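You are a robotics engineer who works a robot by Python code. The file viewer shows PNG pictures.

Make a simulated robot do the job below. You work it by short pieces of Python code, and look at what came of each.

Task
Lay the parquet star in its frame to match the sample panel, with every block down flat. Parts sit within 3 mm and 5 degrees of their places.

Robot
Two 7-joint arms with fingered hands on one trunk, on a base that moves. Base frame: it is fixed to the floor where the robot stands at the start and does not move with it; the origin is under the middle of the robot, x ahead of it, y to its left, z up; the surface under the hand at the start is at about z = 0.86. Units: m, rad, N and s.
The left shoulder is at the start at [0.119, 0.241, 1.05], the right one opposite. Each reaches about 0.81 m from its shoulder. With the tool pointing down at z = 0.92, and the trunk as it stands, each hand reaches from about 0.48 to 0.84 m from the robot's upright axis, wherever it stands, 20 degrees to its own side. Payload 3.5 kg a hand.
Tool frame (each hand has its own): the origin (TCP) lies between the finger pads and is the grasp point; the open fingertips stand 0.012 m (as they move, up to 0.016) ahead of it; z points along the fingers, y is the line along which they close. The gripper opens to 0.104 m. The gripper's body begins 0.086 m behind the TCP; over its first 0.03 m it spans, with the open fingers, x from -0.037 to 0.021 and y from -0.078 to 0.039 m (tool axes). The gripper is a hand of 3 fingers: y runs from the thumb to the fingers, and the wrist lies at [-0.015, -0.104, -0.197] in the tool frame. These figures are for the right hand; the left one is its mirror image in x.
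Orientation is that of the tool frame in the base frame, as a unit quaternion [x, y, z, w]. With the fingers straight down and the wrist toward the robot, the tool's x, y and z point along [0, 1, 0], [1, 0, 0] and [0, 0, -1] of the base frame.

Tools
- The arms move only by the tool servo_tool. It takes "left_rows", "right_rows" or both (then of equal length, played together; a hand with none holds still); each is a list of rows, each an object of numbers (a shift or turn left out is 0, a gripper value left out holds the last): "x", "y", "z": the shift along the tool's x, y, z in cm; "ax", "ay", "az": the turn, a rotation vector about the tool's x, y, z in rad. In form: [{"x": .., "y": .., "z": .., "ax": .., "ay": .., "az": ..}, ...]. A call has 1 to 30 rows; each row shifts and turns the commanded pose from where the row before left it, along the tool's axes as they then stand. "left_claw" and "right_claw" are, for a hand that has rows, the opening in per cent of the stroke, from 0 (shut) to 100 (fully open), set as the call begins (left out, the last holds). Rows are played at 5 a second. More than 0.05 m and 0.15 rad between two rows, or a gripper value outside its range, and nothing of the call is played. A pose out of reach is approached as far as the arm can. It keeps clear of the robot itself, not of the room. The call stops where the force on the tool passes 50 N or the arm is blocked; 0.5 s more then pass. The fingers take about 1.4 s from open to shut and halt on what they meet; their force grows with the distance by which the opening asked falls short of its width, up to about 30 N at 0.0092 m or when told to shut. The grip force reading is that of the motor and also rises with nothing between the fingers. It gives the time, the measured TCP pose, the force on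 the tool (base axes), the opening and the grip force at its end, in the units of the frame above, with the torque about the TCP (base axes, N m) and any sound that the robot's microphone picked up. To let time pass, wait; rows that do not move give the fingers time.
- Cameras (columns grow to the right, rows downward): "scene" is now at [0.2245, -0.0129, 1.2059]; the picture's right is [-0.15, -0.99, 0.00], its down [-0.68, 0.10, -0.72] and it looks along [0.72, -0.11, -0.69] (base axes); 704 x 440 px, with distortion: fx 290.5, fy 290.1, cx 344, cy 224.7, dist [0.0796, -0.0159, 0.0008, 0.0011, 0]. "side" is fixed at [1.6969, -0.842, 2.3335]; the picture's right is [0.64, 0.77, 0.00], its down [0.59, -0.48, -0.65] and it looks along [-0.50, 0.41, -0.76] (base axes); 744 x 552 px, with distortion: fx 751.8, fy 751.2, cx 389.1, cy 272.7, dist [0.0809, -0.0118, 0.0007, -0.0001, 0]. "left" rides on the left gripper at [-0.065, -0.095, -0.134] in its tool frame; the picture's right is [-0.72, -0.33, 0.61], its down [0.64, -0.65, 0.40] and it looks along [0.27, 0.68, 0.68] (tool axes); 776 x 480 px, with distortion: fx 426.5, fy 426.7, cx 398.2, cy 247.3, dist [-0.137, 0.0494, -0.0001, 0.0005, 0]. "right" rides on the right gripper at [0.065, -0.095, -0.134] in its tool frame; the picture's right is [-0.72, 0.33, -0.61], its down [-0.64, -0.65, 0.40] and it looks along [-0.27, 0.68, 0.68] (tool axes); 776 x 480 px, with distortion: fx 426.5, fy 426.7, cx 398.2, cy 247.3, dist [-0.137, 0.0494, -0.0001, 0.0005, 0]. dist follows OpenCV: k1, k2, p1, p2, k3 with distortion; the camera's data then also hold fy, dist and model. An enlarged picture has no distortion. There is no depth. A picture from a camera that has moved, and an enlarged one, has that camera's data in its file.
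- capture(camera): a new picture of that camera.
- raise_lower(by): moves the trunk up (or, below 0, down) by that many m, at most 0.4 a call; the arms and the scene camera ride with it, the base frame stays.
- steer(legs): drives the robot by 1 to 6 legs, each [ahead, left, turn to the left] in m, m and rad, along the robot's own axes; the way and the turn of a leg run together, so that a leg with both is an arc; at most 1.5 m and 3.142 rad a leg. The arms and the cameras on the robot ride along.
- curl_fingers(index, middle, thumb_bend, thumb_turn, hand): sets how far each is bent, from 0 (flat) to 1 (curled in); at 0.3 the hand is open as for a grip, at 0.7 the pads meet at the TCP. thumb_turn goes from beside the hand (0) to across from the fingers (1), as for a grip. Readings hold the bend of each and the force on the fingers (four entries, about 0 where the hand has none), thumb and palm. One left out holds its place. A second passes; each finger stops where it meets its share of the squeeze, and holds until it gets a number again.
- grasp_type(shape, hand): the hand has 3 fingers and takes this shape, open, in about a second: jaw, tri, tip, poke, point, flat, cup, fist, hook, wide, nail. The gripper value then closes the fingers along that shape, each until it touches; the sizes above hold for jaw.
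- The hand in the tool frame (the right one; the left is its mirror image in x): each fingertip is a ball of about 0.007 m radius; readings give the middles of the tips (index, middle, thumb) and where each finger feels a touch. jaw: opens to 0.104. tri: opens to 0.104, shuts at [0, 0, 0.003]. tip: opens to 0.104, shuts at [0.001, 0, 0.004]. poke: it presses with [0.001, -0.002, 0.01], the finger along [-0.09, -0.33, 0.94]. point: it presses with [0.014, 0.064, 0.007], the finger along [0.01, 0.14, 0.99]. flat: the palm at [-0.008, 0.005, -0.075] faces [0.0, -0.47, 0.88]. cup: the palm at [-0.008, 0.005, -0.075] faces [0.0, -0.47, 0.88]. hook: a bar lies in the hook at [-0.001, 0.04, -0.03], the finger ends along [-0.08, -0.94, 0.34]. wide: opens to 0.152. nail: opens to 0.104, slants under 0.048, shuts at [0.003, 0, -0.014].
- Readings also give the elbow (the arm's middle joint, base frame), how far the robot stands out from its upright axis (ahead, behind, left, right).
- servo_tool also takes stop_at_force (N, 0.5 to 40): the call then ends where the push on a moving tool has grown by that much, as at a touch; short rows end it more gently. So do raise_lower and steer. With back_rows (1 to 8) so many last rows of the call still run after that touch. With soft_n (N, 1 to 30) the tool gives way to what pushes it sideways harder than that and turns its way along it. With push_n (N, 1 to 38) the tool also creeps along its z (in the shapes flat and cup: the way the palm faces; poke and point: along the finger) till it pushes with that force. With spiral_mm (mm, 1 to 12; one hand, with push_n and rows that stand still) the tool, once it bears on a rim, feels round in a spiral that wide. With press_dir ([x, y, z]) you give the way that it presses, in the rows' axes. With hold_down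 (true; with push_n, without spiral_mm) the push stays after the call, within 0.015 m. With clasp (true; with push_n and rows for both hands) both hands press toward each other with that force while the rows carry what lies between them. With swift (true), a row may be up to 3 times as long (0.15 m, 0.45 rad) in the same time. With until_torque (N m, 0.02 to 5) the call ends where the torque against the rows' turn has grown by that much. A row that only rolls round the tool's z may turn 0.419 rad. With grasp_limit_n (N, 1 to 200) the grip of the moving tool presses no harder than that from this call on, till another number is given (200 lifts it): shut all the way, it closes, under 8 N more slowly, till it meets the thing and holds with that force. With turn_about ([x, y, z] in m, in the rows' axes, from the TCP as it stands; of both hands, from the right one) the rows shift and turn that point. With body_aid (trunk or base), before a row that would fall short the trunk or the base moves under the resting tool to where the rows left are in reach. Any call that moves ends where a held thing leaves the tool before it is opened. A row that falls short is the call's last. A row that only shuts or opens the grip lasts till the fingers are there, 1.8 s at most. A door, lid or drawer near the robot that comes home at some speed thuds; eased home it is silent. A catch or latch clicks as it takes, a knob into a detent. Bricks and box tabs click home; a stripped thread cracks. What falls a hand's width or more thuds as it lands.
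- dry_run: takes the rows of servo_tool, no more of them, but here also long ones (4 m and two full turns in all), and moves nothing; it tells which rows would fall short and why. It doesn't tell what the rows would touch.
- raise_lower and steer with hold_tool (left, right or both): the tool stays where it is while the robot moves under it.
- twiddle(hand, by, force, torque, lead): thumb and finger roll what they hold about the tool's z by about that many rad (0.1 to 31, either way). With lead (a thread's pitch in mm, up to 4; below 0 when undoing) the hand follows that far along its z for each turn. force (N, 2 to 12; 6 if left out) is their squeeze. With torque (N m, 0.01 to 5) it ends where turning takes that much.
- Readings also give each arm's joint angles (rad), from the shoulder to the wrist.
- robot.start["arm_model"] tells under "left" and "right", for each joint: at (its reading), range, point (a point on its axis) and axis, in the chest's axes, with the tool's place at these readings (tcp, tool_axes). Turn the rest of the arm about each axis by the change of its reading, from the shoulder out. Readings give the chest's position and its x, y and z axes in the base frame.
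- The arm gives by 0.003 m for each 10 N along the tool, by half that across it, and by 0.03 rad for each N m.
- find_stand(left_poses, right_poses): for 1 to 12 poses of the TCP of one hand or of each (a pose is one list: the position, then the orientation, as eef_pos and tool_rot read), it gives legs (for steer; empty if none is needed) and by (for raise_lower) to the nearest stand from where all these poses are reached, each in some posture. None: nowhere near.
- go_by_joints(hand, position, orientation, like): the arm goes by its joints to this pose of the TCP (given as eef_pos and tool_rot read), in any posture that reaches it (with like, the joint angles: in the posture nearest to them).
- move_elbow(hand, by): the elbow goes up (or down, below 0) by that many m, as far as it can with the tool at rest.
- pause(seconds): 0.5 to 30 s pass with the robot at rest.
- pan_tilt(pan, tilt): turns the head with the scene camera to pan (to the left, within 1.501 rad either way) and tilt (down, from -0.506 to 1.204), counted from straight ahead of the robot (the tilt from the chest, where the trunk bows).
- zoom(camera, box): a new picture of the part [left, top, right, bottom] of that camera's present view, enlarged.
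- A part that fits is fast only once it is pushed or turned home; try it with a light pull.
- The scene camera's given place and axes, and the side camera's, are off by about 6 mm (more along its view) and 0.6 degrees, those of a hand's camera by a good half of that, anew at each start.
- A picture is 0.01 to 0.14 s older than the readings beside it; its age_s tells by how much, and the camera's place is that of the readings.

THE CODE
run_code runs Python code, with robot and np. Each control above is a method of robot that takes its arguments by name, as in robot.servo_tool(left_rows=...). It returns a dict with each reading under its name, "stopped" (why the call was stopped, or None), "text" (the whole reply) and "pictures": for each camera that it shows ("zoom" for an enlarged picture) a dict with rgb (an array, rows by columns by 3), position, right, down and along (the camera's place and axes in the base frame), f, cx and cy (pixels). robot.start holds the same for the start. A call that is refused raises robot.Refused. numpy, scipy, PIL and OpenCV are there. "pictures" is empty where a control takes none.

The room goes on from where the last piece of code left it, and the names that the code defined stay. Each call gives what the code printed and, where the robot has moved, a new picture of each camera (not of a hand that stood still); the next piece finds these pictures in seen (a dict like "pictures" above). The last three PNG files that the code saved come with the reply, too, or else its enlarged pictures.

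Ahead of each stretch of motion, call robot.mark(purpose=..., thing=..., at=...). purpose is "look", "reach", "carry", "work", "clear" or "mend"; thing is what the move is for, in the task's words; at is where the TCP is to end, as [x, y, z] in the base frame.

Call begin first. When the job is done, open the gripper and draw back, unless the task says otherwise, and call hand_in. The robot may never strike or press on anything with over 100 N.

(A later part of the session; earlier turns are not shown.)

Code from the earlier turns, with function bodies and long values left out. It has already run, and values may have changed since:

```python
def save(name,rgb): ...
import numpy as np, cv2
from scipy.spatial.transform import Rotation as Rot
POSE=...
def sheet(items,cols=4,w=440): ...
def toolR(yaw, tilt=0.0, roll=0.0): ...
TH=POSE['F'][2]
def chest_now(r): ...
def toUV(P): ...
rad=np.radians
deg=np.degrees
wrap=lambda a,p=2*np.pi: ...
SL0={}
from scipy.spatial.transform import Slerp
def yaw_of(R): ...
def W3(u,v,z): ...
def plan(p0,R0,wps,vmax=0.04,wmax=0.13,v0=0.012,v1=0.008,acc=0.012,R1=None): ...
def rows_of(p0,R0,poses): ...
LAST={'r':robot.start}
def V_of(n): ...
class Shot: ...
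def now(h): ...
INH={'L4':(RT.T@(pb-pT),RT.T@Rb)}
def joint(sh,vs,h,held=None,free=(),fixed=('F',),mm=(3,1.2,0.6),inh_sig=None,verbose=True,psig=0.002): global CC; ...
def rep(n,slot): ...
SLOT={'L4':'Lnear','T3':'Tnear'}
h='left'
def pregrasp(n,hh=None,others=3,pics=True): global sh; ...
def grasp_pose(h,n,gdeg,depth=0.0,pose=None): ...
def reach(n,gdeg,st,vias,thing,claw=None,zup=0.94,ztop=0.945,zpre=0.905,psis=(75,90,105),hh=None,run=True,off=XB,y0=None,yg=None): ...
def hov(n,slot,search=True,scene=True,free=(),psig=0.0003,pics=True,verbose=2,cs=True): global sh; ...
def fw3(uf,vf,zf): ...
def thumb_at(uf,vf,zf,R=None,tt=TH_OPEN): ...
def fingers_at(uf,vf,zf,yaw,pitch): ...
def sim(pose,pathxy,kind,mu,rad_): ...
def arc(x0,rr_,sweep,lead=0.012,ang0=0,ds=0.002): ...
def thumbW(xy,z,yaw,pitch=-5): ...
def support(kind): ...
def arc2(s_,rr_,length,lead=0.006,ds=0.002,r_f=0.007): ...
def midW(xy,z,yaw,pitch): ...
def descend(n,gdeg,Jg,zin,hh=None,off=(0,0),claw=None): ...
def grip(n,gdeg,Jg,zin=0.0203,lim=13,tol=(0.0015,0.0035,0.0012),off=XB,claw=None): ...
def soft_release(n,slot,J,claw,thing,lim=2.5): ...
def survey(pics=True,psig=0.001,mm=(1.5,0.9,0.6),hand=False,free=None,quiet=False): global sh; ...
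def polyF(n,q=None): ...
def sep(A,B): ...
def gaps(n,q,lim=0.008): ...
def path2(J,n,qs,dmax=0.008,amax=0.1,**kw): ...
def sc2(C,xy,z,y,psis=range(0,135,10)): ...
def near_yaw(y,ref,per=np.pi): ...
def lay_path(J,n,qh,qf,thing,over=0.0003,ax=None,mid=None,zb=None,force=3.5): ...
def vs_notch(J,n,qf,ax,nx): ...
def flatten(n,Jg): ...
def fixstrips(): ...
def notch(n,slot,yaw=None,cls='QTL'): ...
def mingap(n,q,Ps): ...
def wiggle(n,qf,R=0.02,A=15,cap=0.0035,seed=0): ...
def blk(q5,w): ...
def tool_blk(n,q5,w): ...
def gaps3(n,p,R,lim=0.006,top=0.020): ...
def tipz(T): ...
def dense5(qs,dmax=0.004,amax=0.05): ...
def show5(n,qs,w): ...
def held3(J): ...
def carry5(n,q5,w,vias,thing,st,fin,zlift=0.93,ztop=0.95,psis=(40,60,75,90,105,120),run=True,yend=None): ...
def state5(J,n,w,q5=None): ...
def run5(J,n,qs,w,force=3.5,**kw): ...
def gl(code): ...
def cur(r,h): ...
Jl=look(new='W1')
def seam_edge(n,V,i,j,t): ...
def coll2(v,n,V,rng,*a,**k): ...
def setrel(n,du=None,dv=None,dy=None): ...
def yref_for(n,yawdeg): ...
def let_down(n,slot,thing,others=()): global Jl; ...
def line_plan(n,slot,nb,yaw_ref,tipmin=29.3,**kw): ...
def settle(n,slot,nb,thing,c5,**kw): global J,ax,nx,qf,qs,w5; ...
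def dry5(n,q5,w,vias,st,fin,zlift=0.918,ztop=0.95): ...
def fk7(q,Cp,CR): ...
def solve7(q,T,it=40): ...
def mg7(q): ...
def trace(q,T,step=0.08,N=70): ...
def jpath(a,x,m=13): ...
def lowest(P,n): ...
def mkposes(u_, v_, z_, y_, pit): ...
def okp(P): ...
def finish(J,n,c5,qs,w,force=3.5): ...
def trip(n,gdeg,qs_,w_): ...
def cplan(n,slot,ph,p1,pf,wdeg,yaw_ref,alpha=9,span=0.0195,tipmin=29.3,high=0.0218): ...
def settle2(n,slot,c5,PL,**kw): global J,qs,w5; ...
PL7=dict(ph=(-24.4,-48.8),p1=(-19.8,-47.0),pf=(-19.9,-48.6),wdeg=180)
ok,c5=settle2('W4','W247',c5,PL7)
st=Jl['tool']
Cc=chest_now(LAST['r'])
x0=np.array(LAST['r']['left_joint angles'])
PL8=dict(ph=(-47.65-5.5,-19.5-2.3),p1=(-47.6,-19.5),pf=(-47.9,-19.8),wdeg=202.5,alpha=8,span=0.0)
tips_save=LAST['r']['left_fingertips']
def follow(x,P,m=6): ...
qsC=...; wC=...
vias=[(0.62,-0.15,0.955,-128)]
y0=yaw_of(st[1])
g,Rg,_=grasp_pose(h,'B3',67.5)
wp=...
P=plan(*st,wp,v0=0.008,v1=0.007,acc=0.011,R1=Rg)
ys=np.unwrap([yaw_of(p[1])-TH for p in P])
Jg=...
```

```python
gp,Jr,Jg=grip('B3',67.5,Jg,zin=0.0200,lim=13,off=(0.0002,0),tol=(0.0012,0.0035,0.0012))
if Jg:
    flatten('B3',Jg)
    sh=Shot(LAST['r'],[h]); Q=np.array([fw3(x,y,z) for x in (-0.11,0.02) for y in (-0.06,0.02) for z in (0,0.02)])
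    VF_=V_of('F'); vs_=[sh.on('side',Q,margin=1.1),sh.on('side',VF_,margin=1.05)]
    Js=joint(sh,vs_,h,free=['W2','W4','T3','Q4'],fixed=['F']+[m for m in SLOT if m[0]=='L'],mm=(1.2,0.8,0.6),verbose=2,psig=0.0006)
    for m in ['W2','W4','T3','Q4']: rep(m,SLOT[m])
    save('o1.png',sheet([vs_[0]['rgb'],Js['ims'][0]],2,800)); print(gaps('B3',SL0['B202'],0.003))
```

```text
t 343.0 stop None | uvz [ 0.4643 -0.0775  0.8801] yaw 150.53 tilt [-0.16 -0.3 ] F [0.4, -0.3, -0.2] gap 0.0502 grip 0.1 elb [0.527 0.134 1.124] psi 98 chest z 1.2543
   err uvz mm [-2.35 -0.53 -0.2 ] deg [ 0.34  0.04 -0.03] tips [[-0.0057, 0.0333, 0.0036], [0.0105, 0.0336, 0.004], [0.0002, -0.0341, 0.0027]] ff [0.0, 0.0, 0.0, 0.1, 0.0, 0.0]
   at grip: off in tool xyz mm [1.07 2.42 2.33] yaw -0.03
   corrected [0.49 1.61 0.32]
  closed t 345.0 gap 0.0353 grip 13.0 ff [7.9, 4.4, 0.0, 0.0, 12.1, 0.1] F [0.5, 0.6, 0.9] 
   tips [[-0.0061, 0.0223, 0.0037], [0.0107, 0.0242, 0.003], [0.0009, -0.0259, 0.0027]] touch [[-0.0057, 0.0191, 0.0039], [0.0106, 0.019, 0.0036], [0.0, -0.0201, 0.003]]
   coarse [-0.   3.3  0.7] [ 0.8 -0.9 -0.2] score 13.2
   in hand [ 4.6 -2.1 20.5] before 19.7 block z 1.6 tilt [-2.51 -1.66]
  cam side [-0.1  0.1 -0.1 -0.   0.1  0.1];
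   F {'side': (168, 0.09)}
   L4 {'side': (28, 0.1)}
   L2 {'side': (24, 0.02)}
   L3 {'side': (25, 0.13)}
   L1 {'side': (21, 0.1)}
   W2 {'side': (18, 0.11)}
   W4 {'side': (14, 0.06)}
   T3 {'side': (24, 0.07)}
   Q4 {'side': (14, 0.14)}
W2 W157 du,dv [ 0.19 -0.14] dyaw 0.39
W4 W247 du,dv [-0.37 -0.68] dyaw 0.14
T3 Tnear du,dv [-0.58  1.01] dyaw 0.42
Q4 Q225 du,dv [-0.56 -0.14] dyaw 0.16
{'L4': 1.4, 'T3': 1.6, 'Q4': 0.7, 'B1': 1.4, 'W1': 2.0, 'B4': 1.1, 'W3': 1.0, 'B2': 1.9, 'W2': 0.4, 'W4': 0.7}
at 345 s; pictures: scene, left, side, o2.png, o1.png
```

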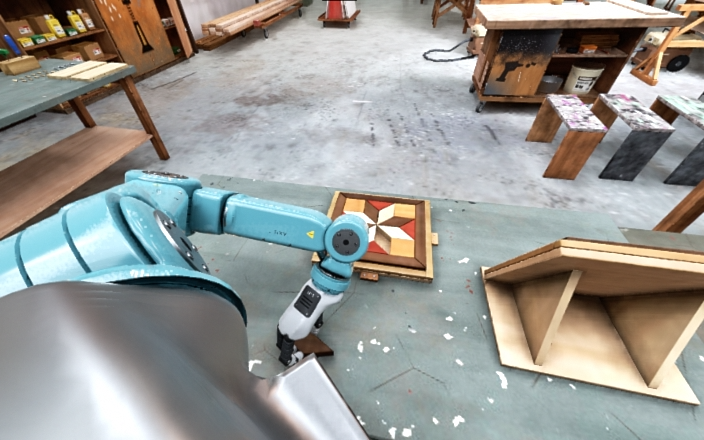

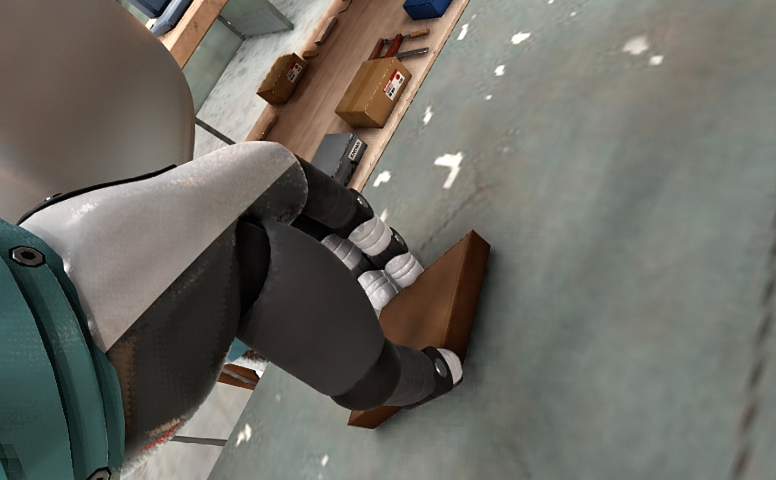

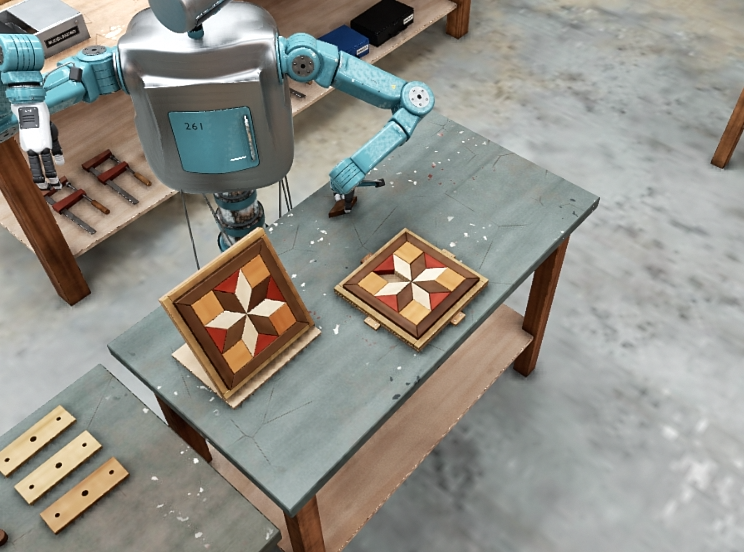

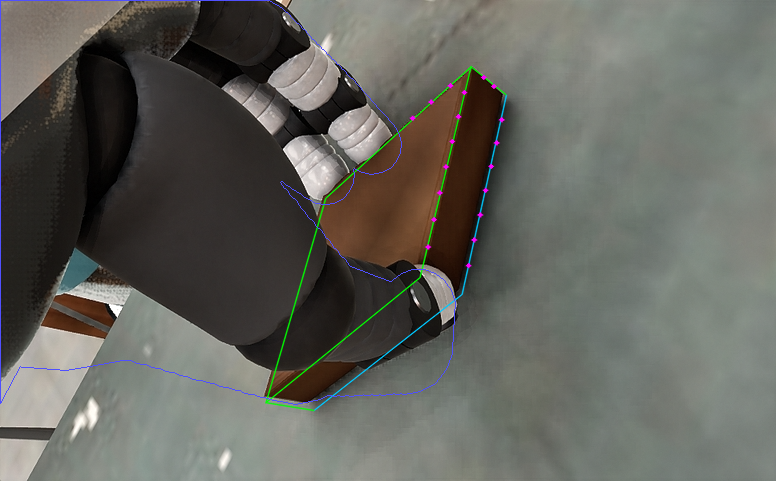

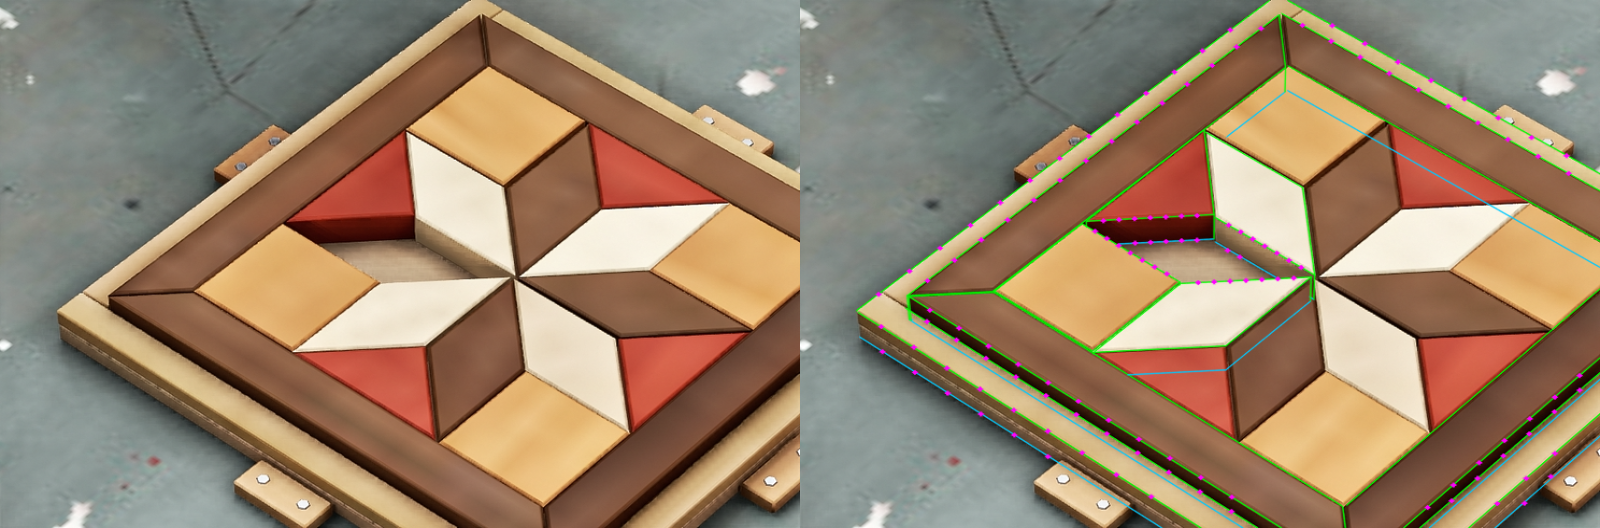

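```python
import inspect
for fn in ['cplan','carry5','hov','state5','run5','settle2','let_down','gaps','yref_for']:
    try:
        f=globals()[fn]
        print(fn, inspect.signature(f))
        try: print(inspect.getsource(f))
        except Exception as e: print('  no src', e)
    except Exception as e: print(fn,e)
print(now(h))
print({k:(v if not hasattr(v,'shape') or v.size<20 else v.shape) for k,v in Jg.items()})
print(INH.get('B3') if isinstance(INH,dict) else INH)
```

```text
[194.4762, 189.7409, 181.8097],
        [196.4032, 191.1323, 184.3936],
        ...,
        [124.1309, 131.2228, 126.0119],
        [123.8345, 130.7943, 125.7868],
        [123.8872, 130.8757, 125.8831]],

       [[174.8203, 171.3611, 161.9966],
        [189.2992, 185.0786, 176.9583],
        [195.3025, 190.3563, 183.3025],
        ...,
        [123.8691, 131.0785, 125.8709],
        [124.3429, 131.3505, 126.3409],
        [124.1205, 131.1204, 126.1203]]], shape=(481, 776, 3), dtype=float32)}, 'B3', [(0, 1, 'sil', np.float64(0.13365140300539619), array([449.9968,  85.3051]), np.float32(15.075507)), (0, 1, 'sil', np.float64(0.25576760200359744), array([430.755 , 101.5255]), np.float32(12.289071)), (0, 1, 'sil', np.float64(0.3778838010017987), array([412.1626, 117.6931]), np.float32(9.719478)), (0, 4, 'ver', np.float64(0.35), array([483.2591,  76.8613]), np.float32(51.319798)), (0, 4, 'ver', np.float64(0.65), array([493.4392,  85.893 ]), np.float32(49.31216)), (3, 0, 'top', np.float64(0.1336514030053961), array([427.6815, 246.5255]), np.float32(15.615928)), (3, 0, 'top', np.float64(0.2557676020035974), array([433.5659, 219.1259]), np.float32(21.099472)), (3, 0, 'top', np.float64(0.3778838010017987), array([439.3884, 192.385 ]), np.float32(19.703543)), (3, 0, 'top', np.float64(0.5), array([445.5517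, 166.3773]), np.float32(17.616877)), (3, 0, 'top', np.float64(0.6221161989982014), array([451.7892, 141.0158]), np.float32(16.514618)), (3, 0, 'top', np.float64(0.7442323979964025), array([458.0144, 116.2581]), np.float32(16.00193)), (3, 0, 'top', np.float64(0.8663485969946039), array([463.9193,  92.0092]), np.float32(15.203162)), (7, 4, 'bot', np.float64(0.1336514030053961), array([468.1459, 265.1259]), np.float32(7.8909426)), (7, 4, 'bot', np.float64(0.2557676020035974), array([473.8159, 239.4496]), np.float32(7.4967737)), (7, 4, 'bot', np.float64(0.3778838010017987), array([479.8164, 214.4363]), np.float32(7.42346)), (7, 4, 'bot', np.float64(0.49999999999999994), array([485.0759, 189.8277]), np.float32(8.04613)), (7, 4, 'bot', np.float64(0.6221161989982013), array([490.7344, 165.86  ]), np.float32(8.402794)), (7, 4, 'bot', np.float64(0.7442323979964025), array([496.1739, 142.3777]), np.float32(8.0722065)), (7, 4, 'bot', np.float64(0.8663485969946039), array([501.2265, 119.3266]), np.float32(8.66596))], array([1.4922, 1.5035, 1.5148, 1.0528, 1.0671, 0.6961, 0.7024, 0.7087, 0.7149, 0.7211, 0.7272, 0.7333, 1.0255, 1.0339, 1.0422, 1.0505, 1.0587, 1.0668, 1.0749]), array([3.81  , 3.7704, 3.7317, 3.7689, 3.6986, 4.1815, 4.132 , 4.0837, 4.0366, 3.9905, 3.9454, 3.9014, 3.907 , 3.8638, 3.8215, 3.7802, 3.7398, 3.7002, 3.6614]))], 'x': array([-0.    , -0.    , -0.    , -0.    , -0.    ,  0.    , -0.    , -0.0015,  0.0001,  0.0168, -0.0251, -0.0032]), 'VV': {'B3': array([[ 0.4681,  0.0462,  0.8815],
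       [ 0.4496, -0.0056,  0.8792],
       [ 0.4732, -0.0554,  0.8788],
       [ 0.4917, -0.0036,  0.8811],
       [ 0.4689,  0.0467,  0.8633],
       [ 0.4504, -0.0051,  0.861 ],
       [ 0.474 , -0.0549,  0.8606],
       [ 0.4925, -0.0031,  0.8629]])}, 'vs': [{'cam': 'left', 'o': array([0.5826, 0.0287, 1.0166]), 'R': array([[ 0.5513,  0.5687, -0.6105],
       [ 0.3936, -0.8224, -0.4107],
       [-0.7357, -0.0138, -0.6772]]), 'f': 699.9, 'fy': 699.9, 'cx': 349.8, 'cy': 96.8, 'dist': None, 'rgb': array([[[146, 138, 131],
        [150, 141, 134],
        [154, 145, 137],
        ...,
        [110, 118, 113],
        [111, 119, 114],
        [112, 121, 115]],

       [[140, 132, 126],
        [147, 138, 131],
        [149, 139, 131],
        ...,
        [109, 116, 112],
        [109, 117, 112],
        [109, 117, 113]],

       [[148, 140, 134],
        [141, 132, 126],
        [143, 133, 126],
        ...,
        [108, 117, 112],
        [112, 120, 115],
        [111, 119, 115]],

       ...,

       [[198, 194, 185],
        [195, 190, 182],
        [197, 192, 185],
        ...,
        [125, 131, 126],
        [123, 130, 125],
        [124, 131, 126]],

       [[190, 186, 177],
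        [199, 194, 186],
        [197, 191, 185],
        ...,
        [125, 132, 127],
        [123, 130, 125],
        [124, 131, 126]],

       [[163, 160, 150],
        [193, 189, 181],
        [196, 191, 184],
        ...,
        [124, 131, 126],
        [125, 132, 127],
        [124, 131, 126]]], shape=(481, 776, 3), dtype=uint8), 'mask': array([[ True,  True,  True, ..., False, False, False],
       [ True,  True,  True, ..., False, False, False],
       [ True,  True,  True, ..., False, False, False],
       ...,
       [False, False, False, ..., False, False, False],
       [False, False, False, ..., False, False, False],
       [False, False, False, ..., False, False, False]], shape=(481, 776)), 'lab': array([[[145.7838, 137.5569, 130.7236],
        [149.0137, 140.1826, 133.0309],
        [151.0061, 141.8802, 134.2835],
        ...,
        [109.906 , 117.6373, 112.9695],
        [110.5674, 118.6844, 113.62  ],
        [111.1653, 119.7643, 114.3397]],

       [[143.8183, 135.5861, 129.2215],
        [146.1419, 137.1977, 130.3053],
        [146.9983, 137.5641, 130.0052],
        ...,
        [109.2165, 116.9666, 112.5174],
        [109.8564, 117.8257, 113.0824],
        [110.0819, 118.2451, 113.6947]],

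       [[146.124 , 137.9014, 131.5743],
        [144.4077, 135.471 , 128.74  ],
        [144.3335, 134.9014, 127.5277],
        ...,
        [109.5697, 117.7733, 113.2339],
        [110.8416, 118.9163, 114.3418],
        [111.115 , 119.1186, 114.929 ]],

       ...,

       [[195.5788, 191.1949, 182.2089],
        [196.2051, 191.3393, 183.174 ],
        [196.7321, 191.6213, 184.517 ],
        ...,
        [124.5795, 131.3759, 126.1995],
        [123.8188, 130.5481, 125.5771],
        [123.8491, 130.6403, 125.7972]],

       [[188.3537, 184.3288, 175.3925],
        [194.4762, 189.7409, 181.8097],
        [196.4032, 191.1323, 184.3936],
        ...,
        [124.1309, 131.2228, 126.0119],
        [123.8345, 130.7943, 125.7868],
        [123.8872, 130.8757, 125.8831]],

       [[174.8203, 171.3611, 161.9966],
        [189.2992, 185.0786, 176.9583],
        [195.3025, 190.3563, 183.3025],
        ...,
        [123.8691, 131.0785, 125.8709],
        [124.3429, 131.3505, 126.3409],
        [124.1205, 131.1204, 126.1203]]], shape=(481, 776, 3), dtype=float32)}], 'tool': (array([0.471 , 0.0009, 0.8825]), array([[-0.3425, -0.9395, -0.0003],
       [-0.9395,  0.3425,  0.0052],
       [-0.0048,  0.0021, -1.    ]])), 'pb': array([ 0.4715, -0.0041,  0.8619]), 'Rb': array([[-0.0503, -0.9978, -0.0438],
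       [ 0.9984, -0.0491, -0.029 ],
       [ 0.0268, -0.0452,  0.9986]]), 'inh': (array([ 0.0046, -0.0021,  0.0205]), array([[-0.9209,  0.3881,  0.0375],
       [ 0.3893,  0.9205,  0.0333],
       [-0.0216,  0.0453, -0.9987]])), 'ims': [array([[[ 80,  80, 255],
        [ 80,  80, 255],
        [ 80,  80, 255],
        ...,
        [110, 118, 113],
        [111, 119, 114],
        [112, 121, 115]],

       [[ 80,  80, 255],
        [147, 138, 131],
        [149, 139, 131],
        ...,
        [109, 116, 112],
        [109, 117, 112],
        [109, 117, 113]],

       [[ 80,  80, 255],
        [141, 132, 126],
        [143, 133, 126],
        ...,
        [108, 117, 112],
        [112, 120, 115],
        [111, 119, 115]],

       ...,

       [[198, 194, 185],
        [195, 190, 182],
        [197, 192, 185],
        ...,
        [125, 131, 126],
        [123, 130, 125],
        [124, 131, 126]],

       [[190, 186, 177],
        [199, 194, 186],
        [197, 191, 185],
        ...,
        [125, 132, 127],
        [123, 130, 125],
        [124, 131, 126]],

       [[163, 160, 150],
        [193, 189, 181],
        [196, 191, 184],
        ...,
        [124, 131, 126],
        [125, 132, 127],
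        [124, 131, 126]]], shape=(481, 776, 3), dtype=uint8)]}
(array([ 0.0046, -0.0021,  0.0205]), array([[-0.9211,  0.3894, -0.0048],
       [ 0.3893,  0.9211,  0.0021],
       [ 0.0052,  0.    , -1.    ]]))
at 345 s; pictures: none, as the robot has not moved
```

```python
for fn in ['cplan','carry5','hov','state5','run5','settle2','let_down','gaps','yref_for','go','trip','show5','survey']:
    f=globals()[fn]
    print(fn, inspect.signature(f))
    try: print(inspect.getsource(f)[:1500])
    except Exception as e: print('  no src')
print(now(h))
print(INH['B3'])
print(Jg['tool'])
```

```text
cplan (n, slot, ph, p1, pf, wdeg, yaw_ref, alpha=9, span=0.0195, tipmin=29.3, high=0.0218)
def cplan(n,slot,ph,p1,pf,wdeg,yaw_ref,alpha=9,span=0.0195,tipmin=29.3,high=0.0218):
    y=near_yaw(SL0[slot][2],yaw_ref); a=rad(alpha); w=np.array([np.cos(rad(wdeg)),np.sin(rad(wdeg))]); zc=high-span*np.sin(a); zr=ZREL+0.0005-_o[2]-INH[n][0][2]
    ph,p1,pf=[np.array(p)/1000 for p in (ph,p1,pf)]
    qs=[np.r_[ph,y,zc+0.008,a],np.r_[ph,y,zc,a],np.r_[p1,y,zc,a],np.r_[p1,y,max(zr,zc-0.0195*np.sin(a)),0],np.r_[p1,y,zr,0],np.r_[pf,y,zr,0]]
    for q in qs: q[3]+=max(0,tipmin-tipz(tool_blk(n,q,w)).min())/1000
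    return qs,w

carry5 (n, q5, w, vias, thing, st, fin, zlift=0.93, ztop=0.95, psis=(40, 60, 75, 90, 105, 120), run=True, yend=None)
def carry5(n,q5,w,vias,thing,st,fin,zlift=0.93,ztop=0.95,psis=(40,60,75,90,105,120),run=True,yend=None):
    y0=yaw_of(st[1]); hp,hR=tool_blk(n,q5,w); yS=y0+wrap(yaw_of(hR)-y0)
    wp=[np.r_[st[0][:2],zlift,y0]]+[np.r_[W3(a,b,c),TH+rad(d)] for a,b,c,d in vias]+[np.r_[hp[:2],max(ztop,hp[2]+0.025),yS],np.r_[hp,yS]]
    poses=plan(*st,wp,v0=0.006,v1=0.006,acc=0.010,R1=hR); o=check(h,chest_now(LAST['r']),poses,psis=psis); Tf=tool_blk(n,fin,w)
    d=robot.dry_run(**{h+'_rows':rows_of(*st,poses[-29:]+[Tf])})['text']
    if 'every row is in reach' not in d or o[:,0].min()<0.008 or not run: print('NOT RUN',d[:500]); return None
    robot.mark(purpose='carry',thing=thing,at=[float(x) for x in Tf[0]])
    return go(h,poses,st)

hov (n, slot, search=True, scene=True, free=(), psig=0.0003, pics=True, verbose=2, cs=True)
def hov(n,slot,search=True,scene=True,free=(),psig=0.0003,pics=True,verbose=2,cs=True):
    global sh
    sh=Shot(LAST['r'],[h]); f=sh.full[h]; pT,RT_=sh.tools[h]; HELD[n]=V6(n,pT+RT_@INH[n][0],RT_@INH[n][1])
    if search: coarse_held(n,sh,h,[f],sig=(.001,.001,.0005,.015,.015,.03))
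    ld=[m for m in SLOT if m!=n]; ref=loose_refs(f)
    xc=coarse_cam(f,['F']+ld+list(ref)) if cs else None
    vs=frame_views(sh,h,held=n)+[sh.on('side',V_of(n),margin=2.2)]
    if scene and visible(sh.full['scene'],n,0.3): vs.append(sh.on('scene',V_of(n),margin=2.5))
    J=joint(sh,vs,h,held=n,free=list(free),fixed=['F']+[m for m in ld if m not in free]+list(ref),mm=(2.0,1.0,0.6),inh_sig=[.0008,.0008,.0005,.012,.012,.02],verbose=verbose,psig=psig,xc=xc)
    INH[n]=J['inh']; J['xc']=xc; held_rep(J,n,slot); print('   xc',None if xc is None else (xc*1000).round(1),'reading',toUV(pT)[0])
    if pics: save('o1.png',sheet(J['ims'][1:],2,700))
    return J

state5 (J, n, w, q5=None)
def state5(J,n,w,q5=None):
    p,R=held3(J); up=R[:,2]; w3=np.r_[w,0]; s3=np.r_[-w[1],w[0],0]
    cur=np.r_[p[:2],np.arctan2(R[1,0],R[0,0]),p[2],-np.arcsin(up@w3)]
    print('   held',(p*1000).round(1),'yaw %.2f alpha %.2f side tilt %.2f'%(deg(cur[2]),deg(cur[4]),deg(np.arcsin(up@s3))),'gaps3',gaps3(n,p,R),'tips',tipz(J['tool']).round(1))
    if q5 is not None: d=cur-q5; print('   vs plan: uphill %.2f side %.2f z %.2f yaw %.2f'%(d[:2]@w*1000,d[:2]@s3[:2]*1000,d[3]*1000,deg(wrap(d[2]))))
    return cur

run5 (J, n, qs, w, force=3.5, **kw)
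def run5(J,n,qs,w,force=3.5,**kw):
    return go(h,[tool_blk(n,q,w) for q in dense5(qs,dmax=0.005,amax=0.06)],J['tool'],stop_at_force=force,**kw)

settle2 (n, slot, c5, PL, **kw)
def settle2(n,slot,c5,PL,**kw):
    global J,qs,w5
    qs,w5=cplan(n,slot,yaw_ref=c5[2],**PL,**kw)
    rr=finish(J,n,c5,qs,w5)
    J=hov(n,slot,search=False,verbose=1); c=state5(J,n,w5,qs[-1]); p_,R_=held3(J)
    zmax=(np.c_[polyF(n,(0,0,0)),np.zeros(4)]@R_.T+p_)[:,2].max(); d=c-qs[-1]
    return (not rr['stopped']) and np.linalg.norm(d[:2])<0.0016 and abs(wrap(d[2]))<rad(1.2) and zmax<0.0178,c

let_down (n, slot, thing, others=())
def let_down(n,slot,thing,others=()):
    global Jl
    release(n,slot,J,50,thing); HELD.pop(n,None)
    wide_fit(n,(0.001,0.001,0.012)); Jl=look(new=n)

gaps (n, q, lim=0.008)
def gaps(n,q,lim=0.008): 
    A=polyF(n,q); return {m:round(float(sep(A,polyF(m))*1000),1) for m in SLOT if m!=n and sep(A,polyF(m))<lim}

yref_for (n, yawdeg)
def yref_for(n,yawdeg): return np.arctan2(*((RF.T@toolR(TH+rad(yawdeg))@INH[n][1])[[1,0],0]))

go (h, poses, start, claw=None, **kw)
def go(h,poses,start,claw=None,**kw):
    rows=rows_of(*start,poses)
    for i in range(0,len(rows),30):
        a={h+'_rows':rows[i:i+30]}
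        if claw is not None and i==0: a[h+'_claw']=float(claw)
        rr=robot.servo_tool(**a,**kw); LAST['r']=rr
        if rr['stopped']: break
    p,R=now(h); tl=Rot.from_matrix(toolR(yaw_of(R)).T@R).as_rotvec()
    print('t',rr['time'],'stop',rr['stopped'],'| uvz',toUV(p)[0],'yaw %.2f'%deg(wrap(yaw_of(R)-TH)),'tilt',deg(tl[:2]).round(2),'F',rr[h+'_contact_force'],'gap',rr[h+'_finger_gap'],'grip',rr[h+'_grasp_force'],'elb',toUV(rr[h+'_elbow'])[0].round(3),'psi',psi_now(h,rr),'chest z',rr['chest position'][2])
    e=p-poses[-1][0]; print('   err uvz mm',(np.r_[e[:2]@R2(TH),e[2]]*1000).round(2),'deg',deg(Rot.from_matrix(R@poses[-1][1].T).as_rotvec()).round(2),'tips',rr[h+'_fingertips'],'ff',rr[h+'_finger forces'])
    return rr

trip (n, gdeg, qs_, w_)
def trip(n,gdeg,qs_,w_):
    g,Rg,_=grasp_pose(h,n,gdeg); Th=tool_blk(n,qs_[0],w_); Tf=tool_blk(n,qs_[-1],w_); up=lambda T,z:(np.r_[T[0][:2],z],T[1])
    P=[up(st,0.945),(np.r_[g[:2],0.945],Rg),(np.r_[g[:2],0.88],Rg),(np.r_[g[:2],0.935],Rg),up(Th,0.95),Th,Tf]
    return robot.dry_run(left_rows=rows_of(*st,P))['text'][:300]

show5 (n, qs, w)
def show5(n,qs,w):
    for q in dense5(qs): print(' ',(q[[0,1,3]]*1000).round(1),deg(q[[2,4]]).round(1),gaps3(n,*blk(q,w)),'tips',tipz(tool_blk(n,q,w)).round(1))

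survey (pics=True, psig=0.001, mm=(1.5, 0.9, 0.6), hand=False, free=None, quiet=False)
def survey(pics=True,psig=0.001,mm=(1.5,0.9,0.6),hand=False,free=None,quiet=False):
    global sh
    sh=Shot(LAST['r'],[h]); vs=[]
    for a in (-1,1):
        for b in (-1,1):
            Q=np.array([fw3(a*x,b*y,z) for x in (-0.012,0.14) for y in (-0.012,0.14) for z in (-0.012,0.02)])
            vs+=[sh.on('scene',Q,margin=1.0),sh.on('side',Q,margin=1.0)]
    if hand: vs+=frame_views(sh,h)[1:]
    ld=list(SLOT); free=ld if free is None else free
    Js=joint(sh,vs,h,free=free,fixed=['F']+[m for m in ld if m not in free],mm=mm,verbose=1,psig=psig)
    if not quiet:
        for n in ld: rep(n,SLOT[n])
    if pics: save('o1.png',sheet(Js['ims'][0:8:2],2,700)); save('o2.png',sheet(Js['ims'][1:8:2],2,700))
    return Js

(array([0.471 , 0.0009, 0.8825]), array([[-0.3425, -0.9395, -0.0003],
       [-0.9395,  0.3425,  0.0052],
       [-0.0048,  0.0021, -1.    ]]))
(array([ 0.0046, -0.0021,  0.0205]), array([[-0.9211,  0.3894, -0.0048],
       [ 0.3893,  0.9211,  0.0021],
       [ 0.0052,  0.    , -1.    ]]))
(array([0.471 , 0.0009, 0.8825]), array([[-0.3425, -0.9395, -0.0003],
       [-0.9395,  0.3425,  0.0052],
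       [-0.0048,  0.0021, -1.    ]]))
at 345 s; pictures: none, as the robot has not moved
```

```python
for n in INH: print(n,(INH[n][0]*1000).round(1), 'yaw',deg(np.arctan2(INH[n][1][1,0],INH[n][1][0,0])).round(1))
INH_B3_old=INH['B3']
INH['B3']=(np.array([0.0048,-0.0005,0.0205]),INH['B3'][1])
PL8=dict(ph=(-53.15,-21.8),p1=(-47.7,-19.4),pf=(-47.9,-19.7),wdeg=202.5,alpha=8,span=0.0)
qs,w5=cplan('B3','B202',yaw_ref=yref_for('B3',-90),**PL8); qh=qs[0].copy(); qh[3]+=0.004
show5('B3',[qh]+qs,w5)
print(toUV(tool_blk('B3',qs[-1],w5)[0]), deg(wrap(yaw_of(tool_blk('B3',qs[-1],w5)[1])-TH)))
r_=carry5('B3',qh,w5,[(0.62,-0.15,0.955,-150)],'brown diamond',Jg['tool'],qs[-1],run=False)
```

```text
L4 [ 0.2 -5.  16.6] yaw -178.3
T3 [-5.1 -0.9 25.7] yaw 179.9
L2 [ 2.4 -1.5 19.4] yaw -177.7
L3 [ 2.1  1.8 20.6] yaw -0.3
T4 [ 0.4  5.8 15.5] yaw -177.4
Q4 [ 2.7 -1.6 20.5] yaw 0.4
Q3 [ 2.   0.2 18. ] yaw -179.8
L1 [ 1.9 -0.8 21.4] yaw -1.6
T2 [ 3.1 -2.6 18.3] yaw 177.5
T1 [ 3.  -2.3 19.3] yaw 178.5
Q2 [ 2.3 -2.2 20.8] yaw -0.2
Q1 [ 2.5  0.7 19.3] yaw -89.6
B1 [-2.4 -1.1 20.2] yaw 23.0
W1 [ 5.4 -2.3 19.3] yaw 158.0
B4 [-2.5 -0.1 20.4] yaw 22.6
W3 [ 4.8  0.4 18.3] yaw -22.1
B2 [ 5.1 -0.2 19.7] yaw -23.1
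W2 [-4.   0.1 16.8] yaw -158.6
W4 [ 5.5  1.1 19.3] yaw -23.2
B3 [ 4.6 -2.1 20.5] yaw 157.1
  [-53.2 -21.8  33.8] [-157.5    8. ] {} tips [53.2 51.7 50.5]
  [-53.2 -21.8  29.8] [-157.5    8. ] {} tips [49.2 47.7 46.5]
  [-53.2 -21.8  25.8] [-157.5    8. ] {'B4': 3.7, 'W2': 2.9, 'W4': 3.2} tips [45.2 43.7 42.5]
  [-53.2 -21.8  21.8] [-157.5    8. ] {'W1': 5.7, 'B4': 3.4, 'W2': 2.5, 'W4': 3.0} tips [41.2 39.7 38.5]
  [-50.4 -20.6  21.8] [-157.5    8. ] {'B1': 3.5, 'W1': 3.2, 'B4': 2.4, 'W3': 3.4, 'B2': 3.6, 'W2': 1.4, 'W4': 1.9} tips [41.2 39.7 38.5]
  [-47.7 -19.4  21.8] [-157.5    8. ] {'B1': 1.6, 'W1': 2.1, 'B4': 1.3, 'W3': 0.7, 'B2': 1.4, 'W2': 0.2, 'W4': 0.9} tips [41.2 39.7 38.5]
  [-47.7 -19.4  20.9] [-157.5    5.3] {'B1': 1.6, 'W1': 2.1, 'B4': 1.3, 'W3': 0.8, 'B2': 1.4, 'W2': 0.1, 'W4': 0.9} tips [39.5 38.7 38. ]
  [-47.7 -19.4  20. ] [-157.5    2.7] {'T3': 1.8, 'Q4': 1.1, 'B1': 1.6, 'W1': 2.2, 'B4': 1.3, 'W3': 0.8, 'B2': 1.5, 'W2': 0.0, 'W4': 0.9} tips [37.7 37.7 37.4]
  [-47.7 -19.4  19.1] [-157.5    0. ] {'L4': 1.5, 'T3': 1.4, 'Q4': 1.1, 'B1': 1.7, 'W1': 2.2, 'B4': 1.4, 'W3': 0.9, 'B2': 1.5, 'W2': 0.0, 'W4': 1.0} tips [36.  36.6 36.9]
  [-47.7 -19.4  16.2] [-157.5    0. ] {'L4': 1.5, 'T3': 1.4, 'Q4': 1.1, 'B1': 1.7, 'W1': 2.2, 'B4': 1.4, 'W3': 0.9, 'B2': 1.5, 'W2': 0.0, 'W4': 1.0} tips [33.1 33.8 34. ]
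  [-47.7 -19.4  13.4] [-157.5    0. ] {'L4': 1.5, 'T3': 1.4, 'Q4': 1.1, 'B1': 1.7, 'W1': 2.2, 'B4': 1.4, 'W3': 0.9, 'B2': 1.5, 'W2': 0.0, 'W4': 1.0} tips [30.3 30.9 31.2]
  [-47.9 -19.7  13.4] [-157.5    0. ] {'L4': 1.3, 'T3': 1.5, 'Q4': 0.8, 'B1': 1.6, 'W1': 2.1, 'B4': 1.3, 'W3': 1.1, 'B2': 1.8, 'W2': 0.3, 'W4': 0.9} tips [30.3 30.9 31.2]
[[ 0.7358 -0.1948  0.9062]] -90.35863413407567
21 rows; hand-sample 0.180; reach 0.302..0.486 margin [-0.44 -0.1   0.26  0.26  0.09 -0.15] arm clear [0.214 0.214 0.214 0.202 0.149 0.099]
NOT RUN every row is in reach
left fingertips at the last pose, as now bent (base frame): [[0.758, -0.093, 0.9], [0.775, -0.091, 0.901], [0.756, -0.045, 0.901]]
at 345 s; pictures: scene, side
```

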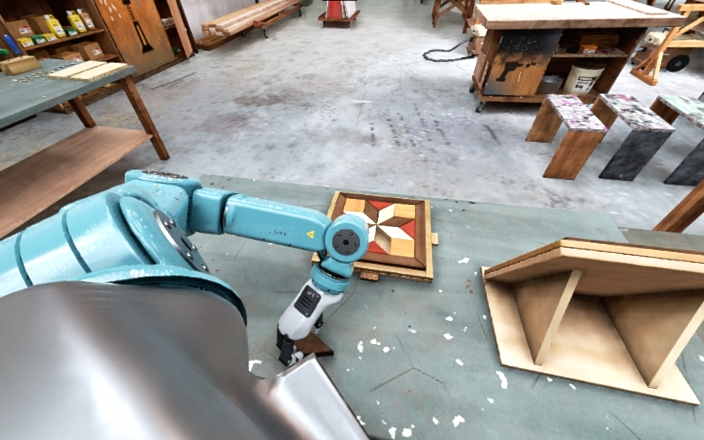

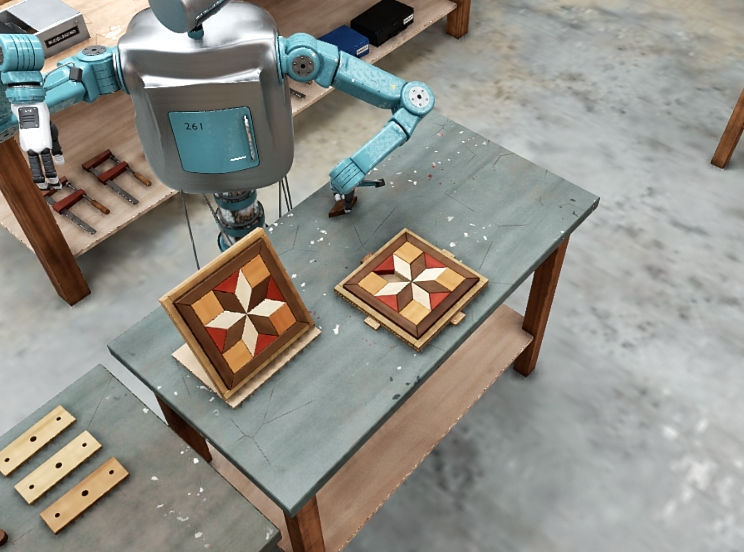

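```python
PL8=dict(ph=(-53.15,-22.0),p1=(-47.7,-19.7),pf=(-47.85,-19.8),wdeg=202.5,alpha=8,span=0.0)
qs,w5=cplan('B3','B202',yaw_ref=yref_for('B3',-90),**PL8); qh=qs[0].copy(); qh[3]+=0.004
r_=carry5('B3',qh,w5,[(0.62,-0.15,0.955,-150)],'brown diamond',Jg['tool'],qs[-1])
if r_ is not None and not r_['stopped']:
    J=hov('B3','B202',verbose=1); J=hov('B3','B202',search=False,verbose=1)
    c5=state5(J,'B3',w5,qh)
```

```text
21 rows; hand-sample 0.180; reach 0.302..0.486 margin [-0.44 -0.1   0.26  0.26  0.09 -0.15] arm clear [0.214 0.214 0.214 0.202 0.149 0.099]
t 349.6 stop None | uvz [ 0.734  -0.1947  0.9247] yaw -89.97 tilt [-2.78 -7.97] F [-0.1, 0.2, -0.8] gap 0.0348 grip 13.0 elb [0.555 0.089 1.124] psi 111 chest z 1.2543
   err uvz mm [ 0.86  1.37 -2.38] deg [0.38 0.38 0.16] tips [[-0.0061, 0.0223, 0.0037], [0.0104, 0.024, 0.0034], [0.0009, -0.0259, 0.0027]] ff [8.0, 4.1, 0.0, 0.1, 11.8, 0.0]
   coarse [0.5 0.5 0.1] [-0.2  1.2 -1.3] score 16.8
  cam left [-0.8  1.7  1.2 -0.7 -0.9  1.9];  cam scene [-0.1  0.9  1.   0.8 -0.9  0.4];  cam side [-0.   0.1 -0.2 -0.   0.   0. ];
   F {'side': (138, 0.11), 'left': (20, 0.05), 'scene': (61, 0.11)}
   B3 {'side': (49, 0.12), 'left': (34, 0.1), 'scene': (29, 0.09)}
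   in-hand change [-0.14  0.18  0.92] [-0.55 -2.38  1.39]
   held vs slot: du,dv mm [-1.85 -1.33] dyaw 0.18 bottom over floor mm [37.5 29.1 21.  29.3] tilt [8.69 3.32] inh [ 5.5  0.1 21.4]
   tool uvz [ 0.7361 -0.1947  0.9235] yaw -89.99
   xc [-0.6  1.4  0.6 -2.5 -4.  -4.3] reading [ 0.734  -0.1947  0.9247]
  cam left [-1.   1.7  1.1 -0.6 -0.5  1.4];  cam scene [-0.1  0.8  1.   0.6 -0.8  0.3];  cam side [-0.   0.1 -0.2  0.   0.   0. ];
   F {'side': (137, 0.11), 'left': (19, 0.05), 'scene': (56, 0.11)}
   B3 {'side': (49, 0.14), 'left': (34, 0.08), 'scene': (27, 0.11)}
   in-hand change [-0.08  0.11  0.15] [-0.06 -0.16 -0.02]
   held vs slot: du,dv mm [-1.92 -1.31] dyaw 0.20 bottom over floor mm [37.7 29.1 20.8 29.3] tilt [8.88 3.37] inh [ 5.5  0.2 21.5]
   tool uvz [ 0.7362 -0.1946  0.9236] yaw -89.99
   xc [-0.5  1.8  0.6 -0.9 -4.5 -3.6] reading [ 0.734  -0.1947  0.9247]
   held [-49.7 -21.1  29.2] yaw -157.30 alpha 9.54 side tilt 0.28 gaps3 {} tips [49.5 47.6 47.2]
   vs plan: uphill -3.50 side 0.49 z -4.58 yaw 0.20
at 350 s; pictures: scene, left, side, o1.png
```

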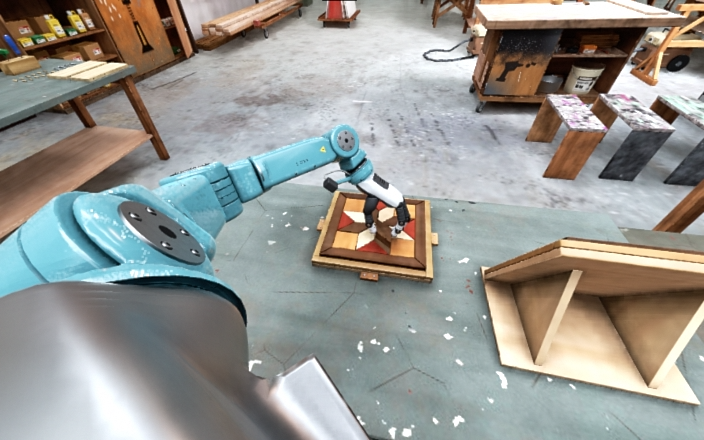

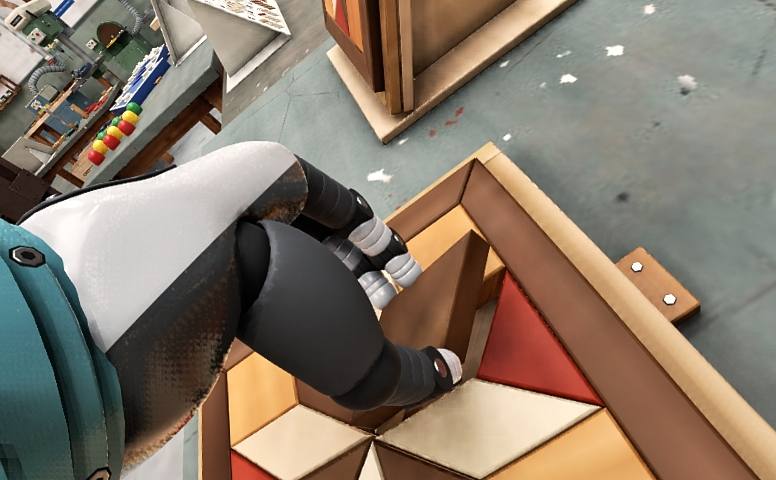

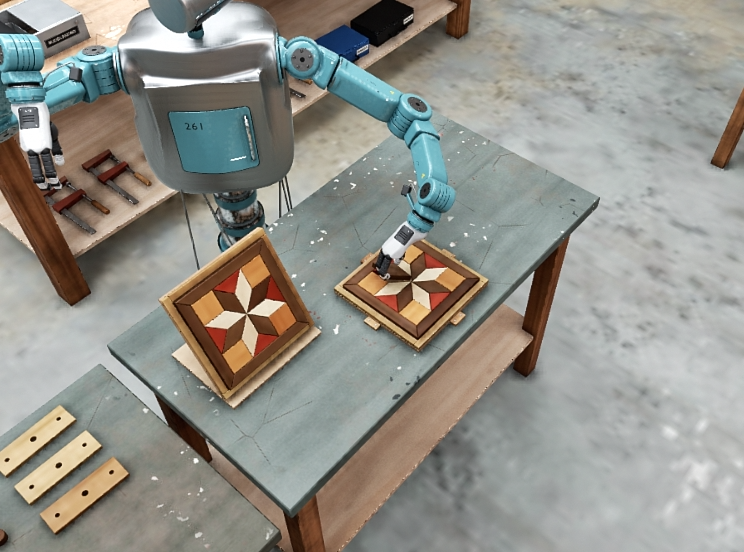

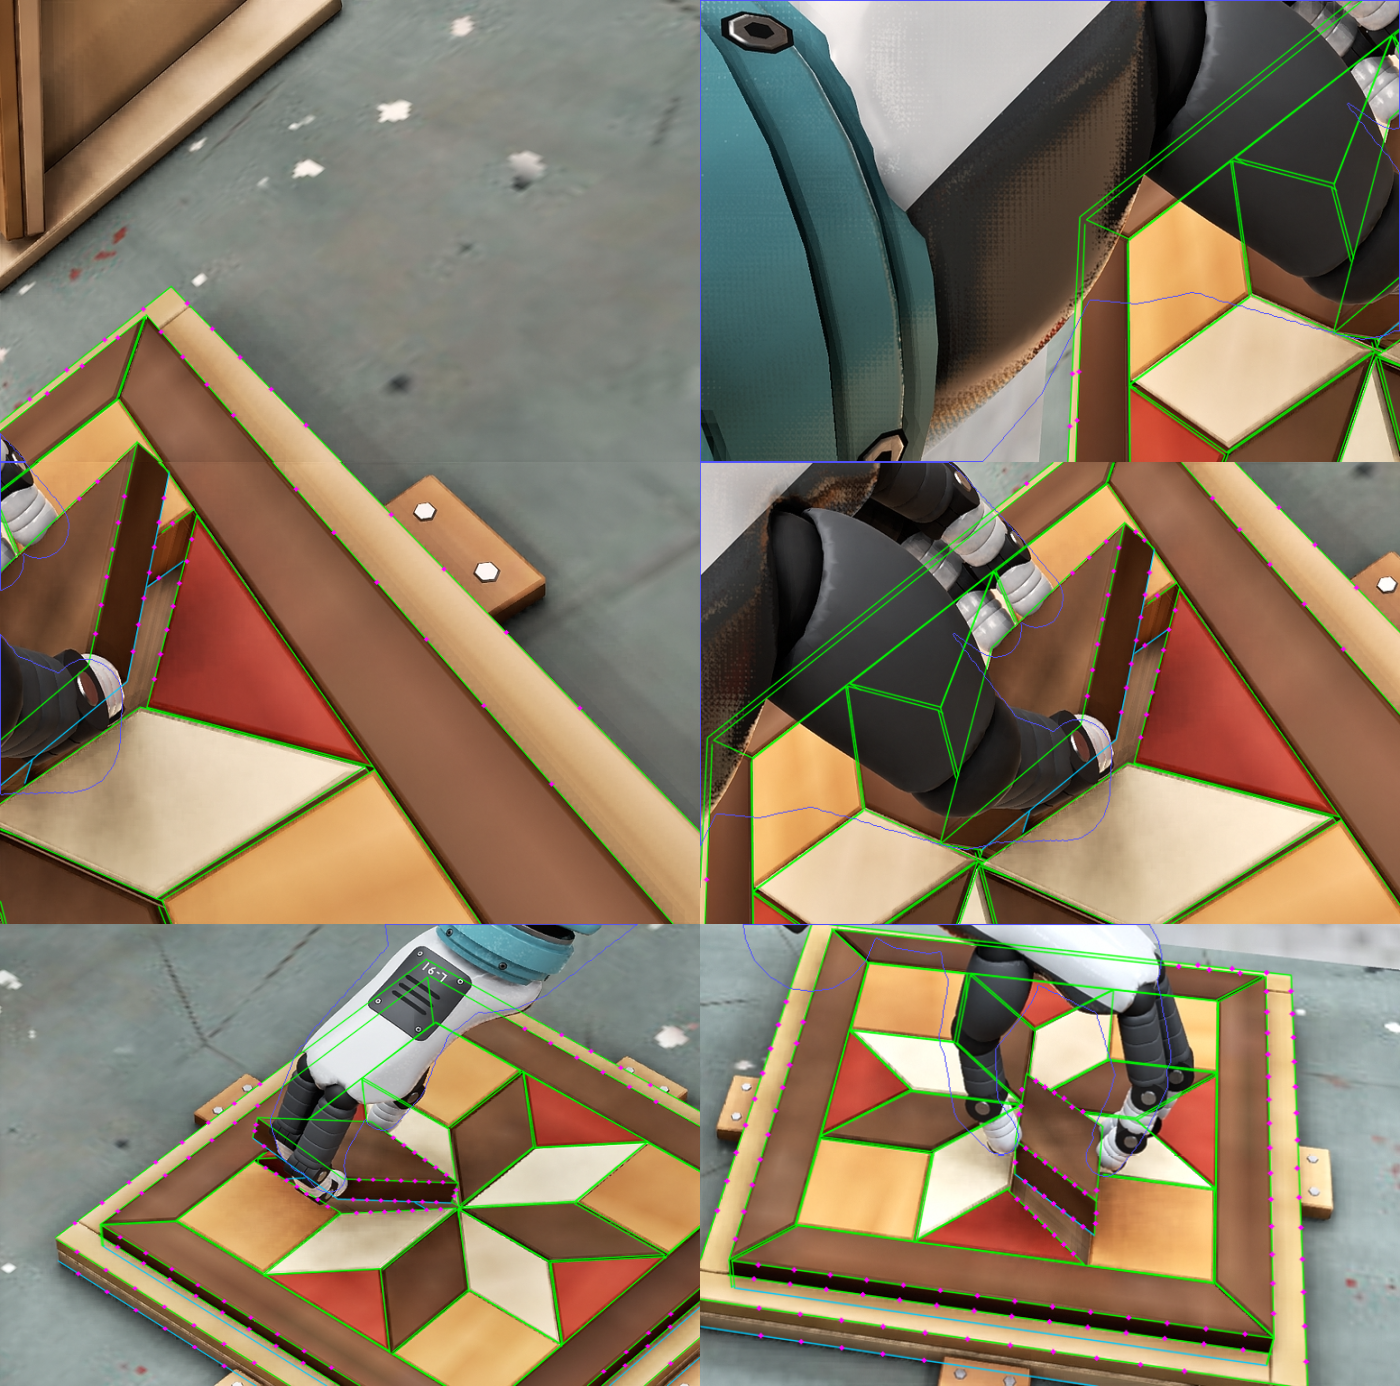

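```python
PL8=dict(ph=(-51.6,-21.35),p1=(-47.75,-19.75),pf=(-47.85,-19.8),wdeg=202.5,alpha=8,span=0.0)
qs,w5=cplan('B3','B202',yaw_ref=c5[2],**PL8)
q0=qs[0].copy(); q0[3]=0.0275
show5('B3',[c5,q0]+qs[1:3],w5)
P=[tool_blk('B3',q,w5) for q in dense5([q0]+qs[1:],dmax=0.005,amax=0.06)]
print(robot.dry_run(left_rows=rows_of(*J['tool'],P))['text'][:300])
```

```text
[-49.7 -21.1  29.2] [-157.3    9.5] {} tips [49.6 47.8 47.1]
  [-51.6 -21.4  27.5] [-157.5    8. ] {} tips [47.4 46.  45.6]
  [-51.6 -21.4  24.6] [-157.5    8. ] {'B1': 5.1, 'W1': 4.7, 'B4': 2.8, 'W3': 4.9, 'B2': 5.3, 'W2': 2.3, 'W4': 2.4} tips [44.6 43.1 42.7]
  [-51.6 -21.4  21.8] [-157.5    8. ] {'B1': 4.7, 'W1': 4.3, 'B4': 2.7, 'W3': 4.6, 'B2': 4.9, 'W2': 2.1, 'W4': 2.2} tips [41.7 40.3 39.9]
  [-49.7 -20.5  21.8] [-157.5    8. ] {'B1': 2.8, 'W1': 2.7, 'B4': 1.9, 'W3': 2.6, 'B2': 3.0, 'W2': 1.3, 'W4': 1.4} tips [41.7 40.3 39.9]
  [-47.8 -19.8  21.8] [-157.5    8. ] {'B1': 1.3, 'W1': 1.9, 'B4': 1.0, 'W3': 0.8, 'B2': 1.8, 'W2': 0.5, 'W4': 0.6} tips [41.7 40.3 39.9]
every row is in reach
left fingertips at the last pose, as now bent (base frame): [[0.754, -0.095, 0.903], [0.771, -0.093, 0.903], [0.752, -0.047, 0.904]]
at 350 s; pictures: scene, side
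```

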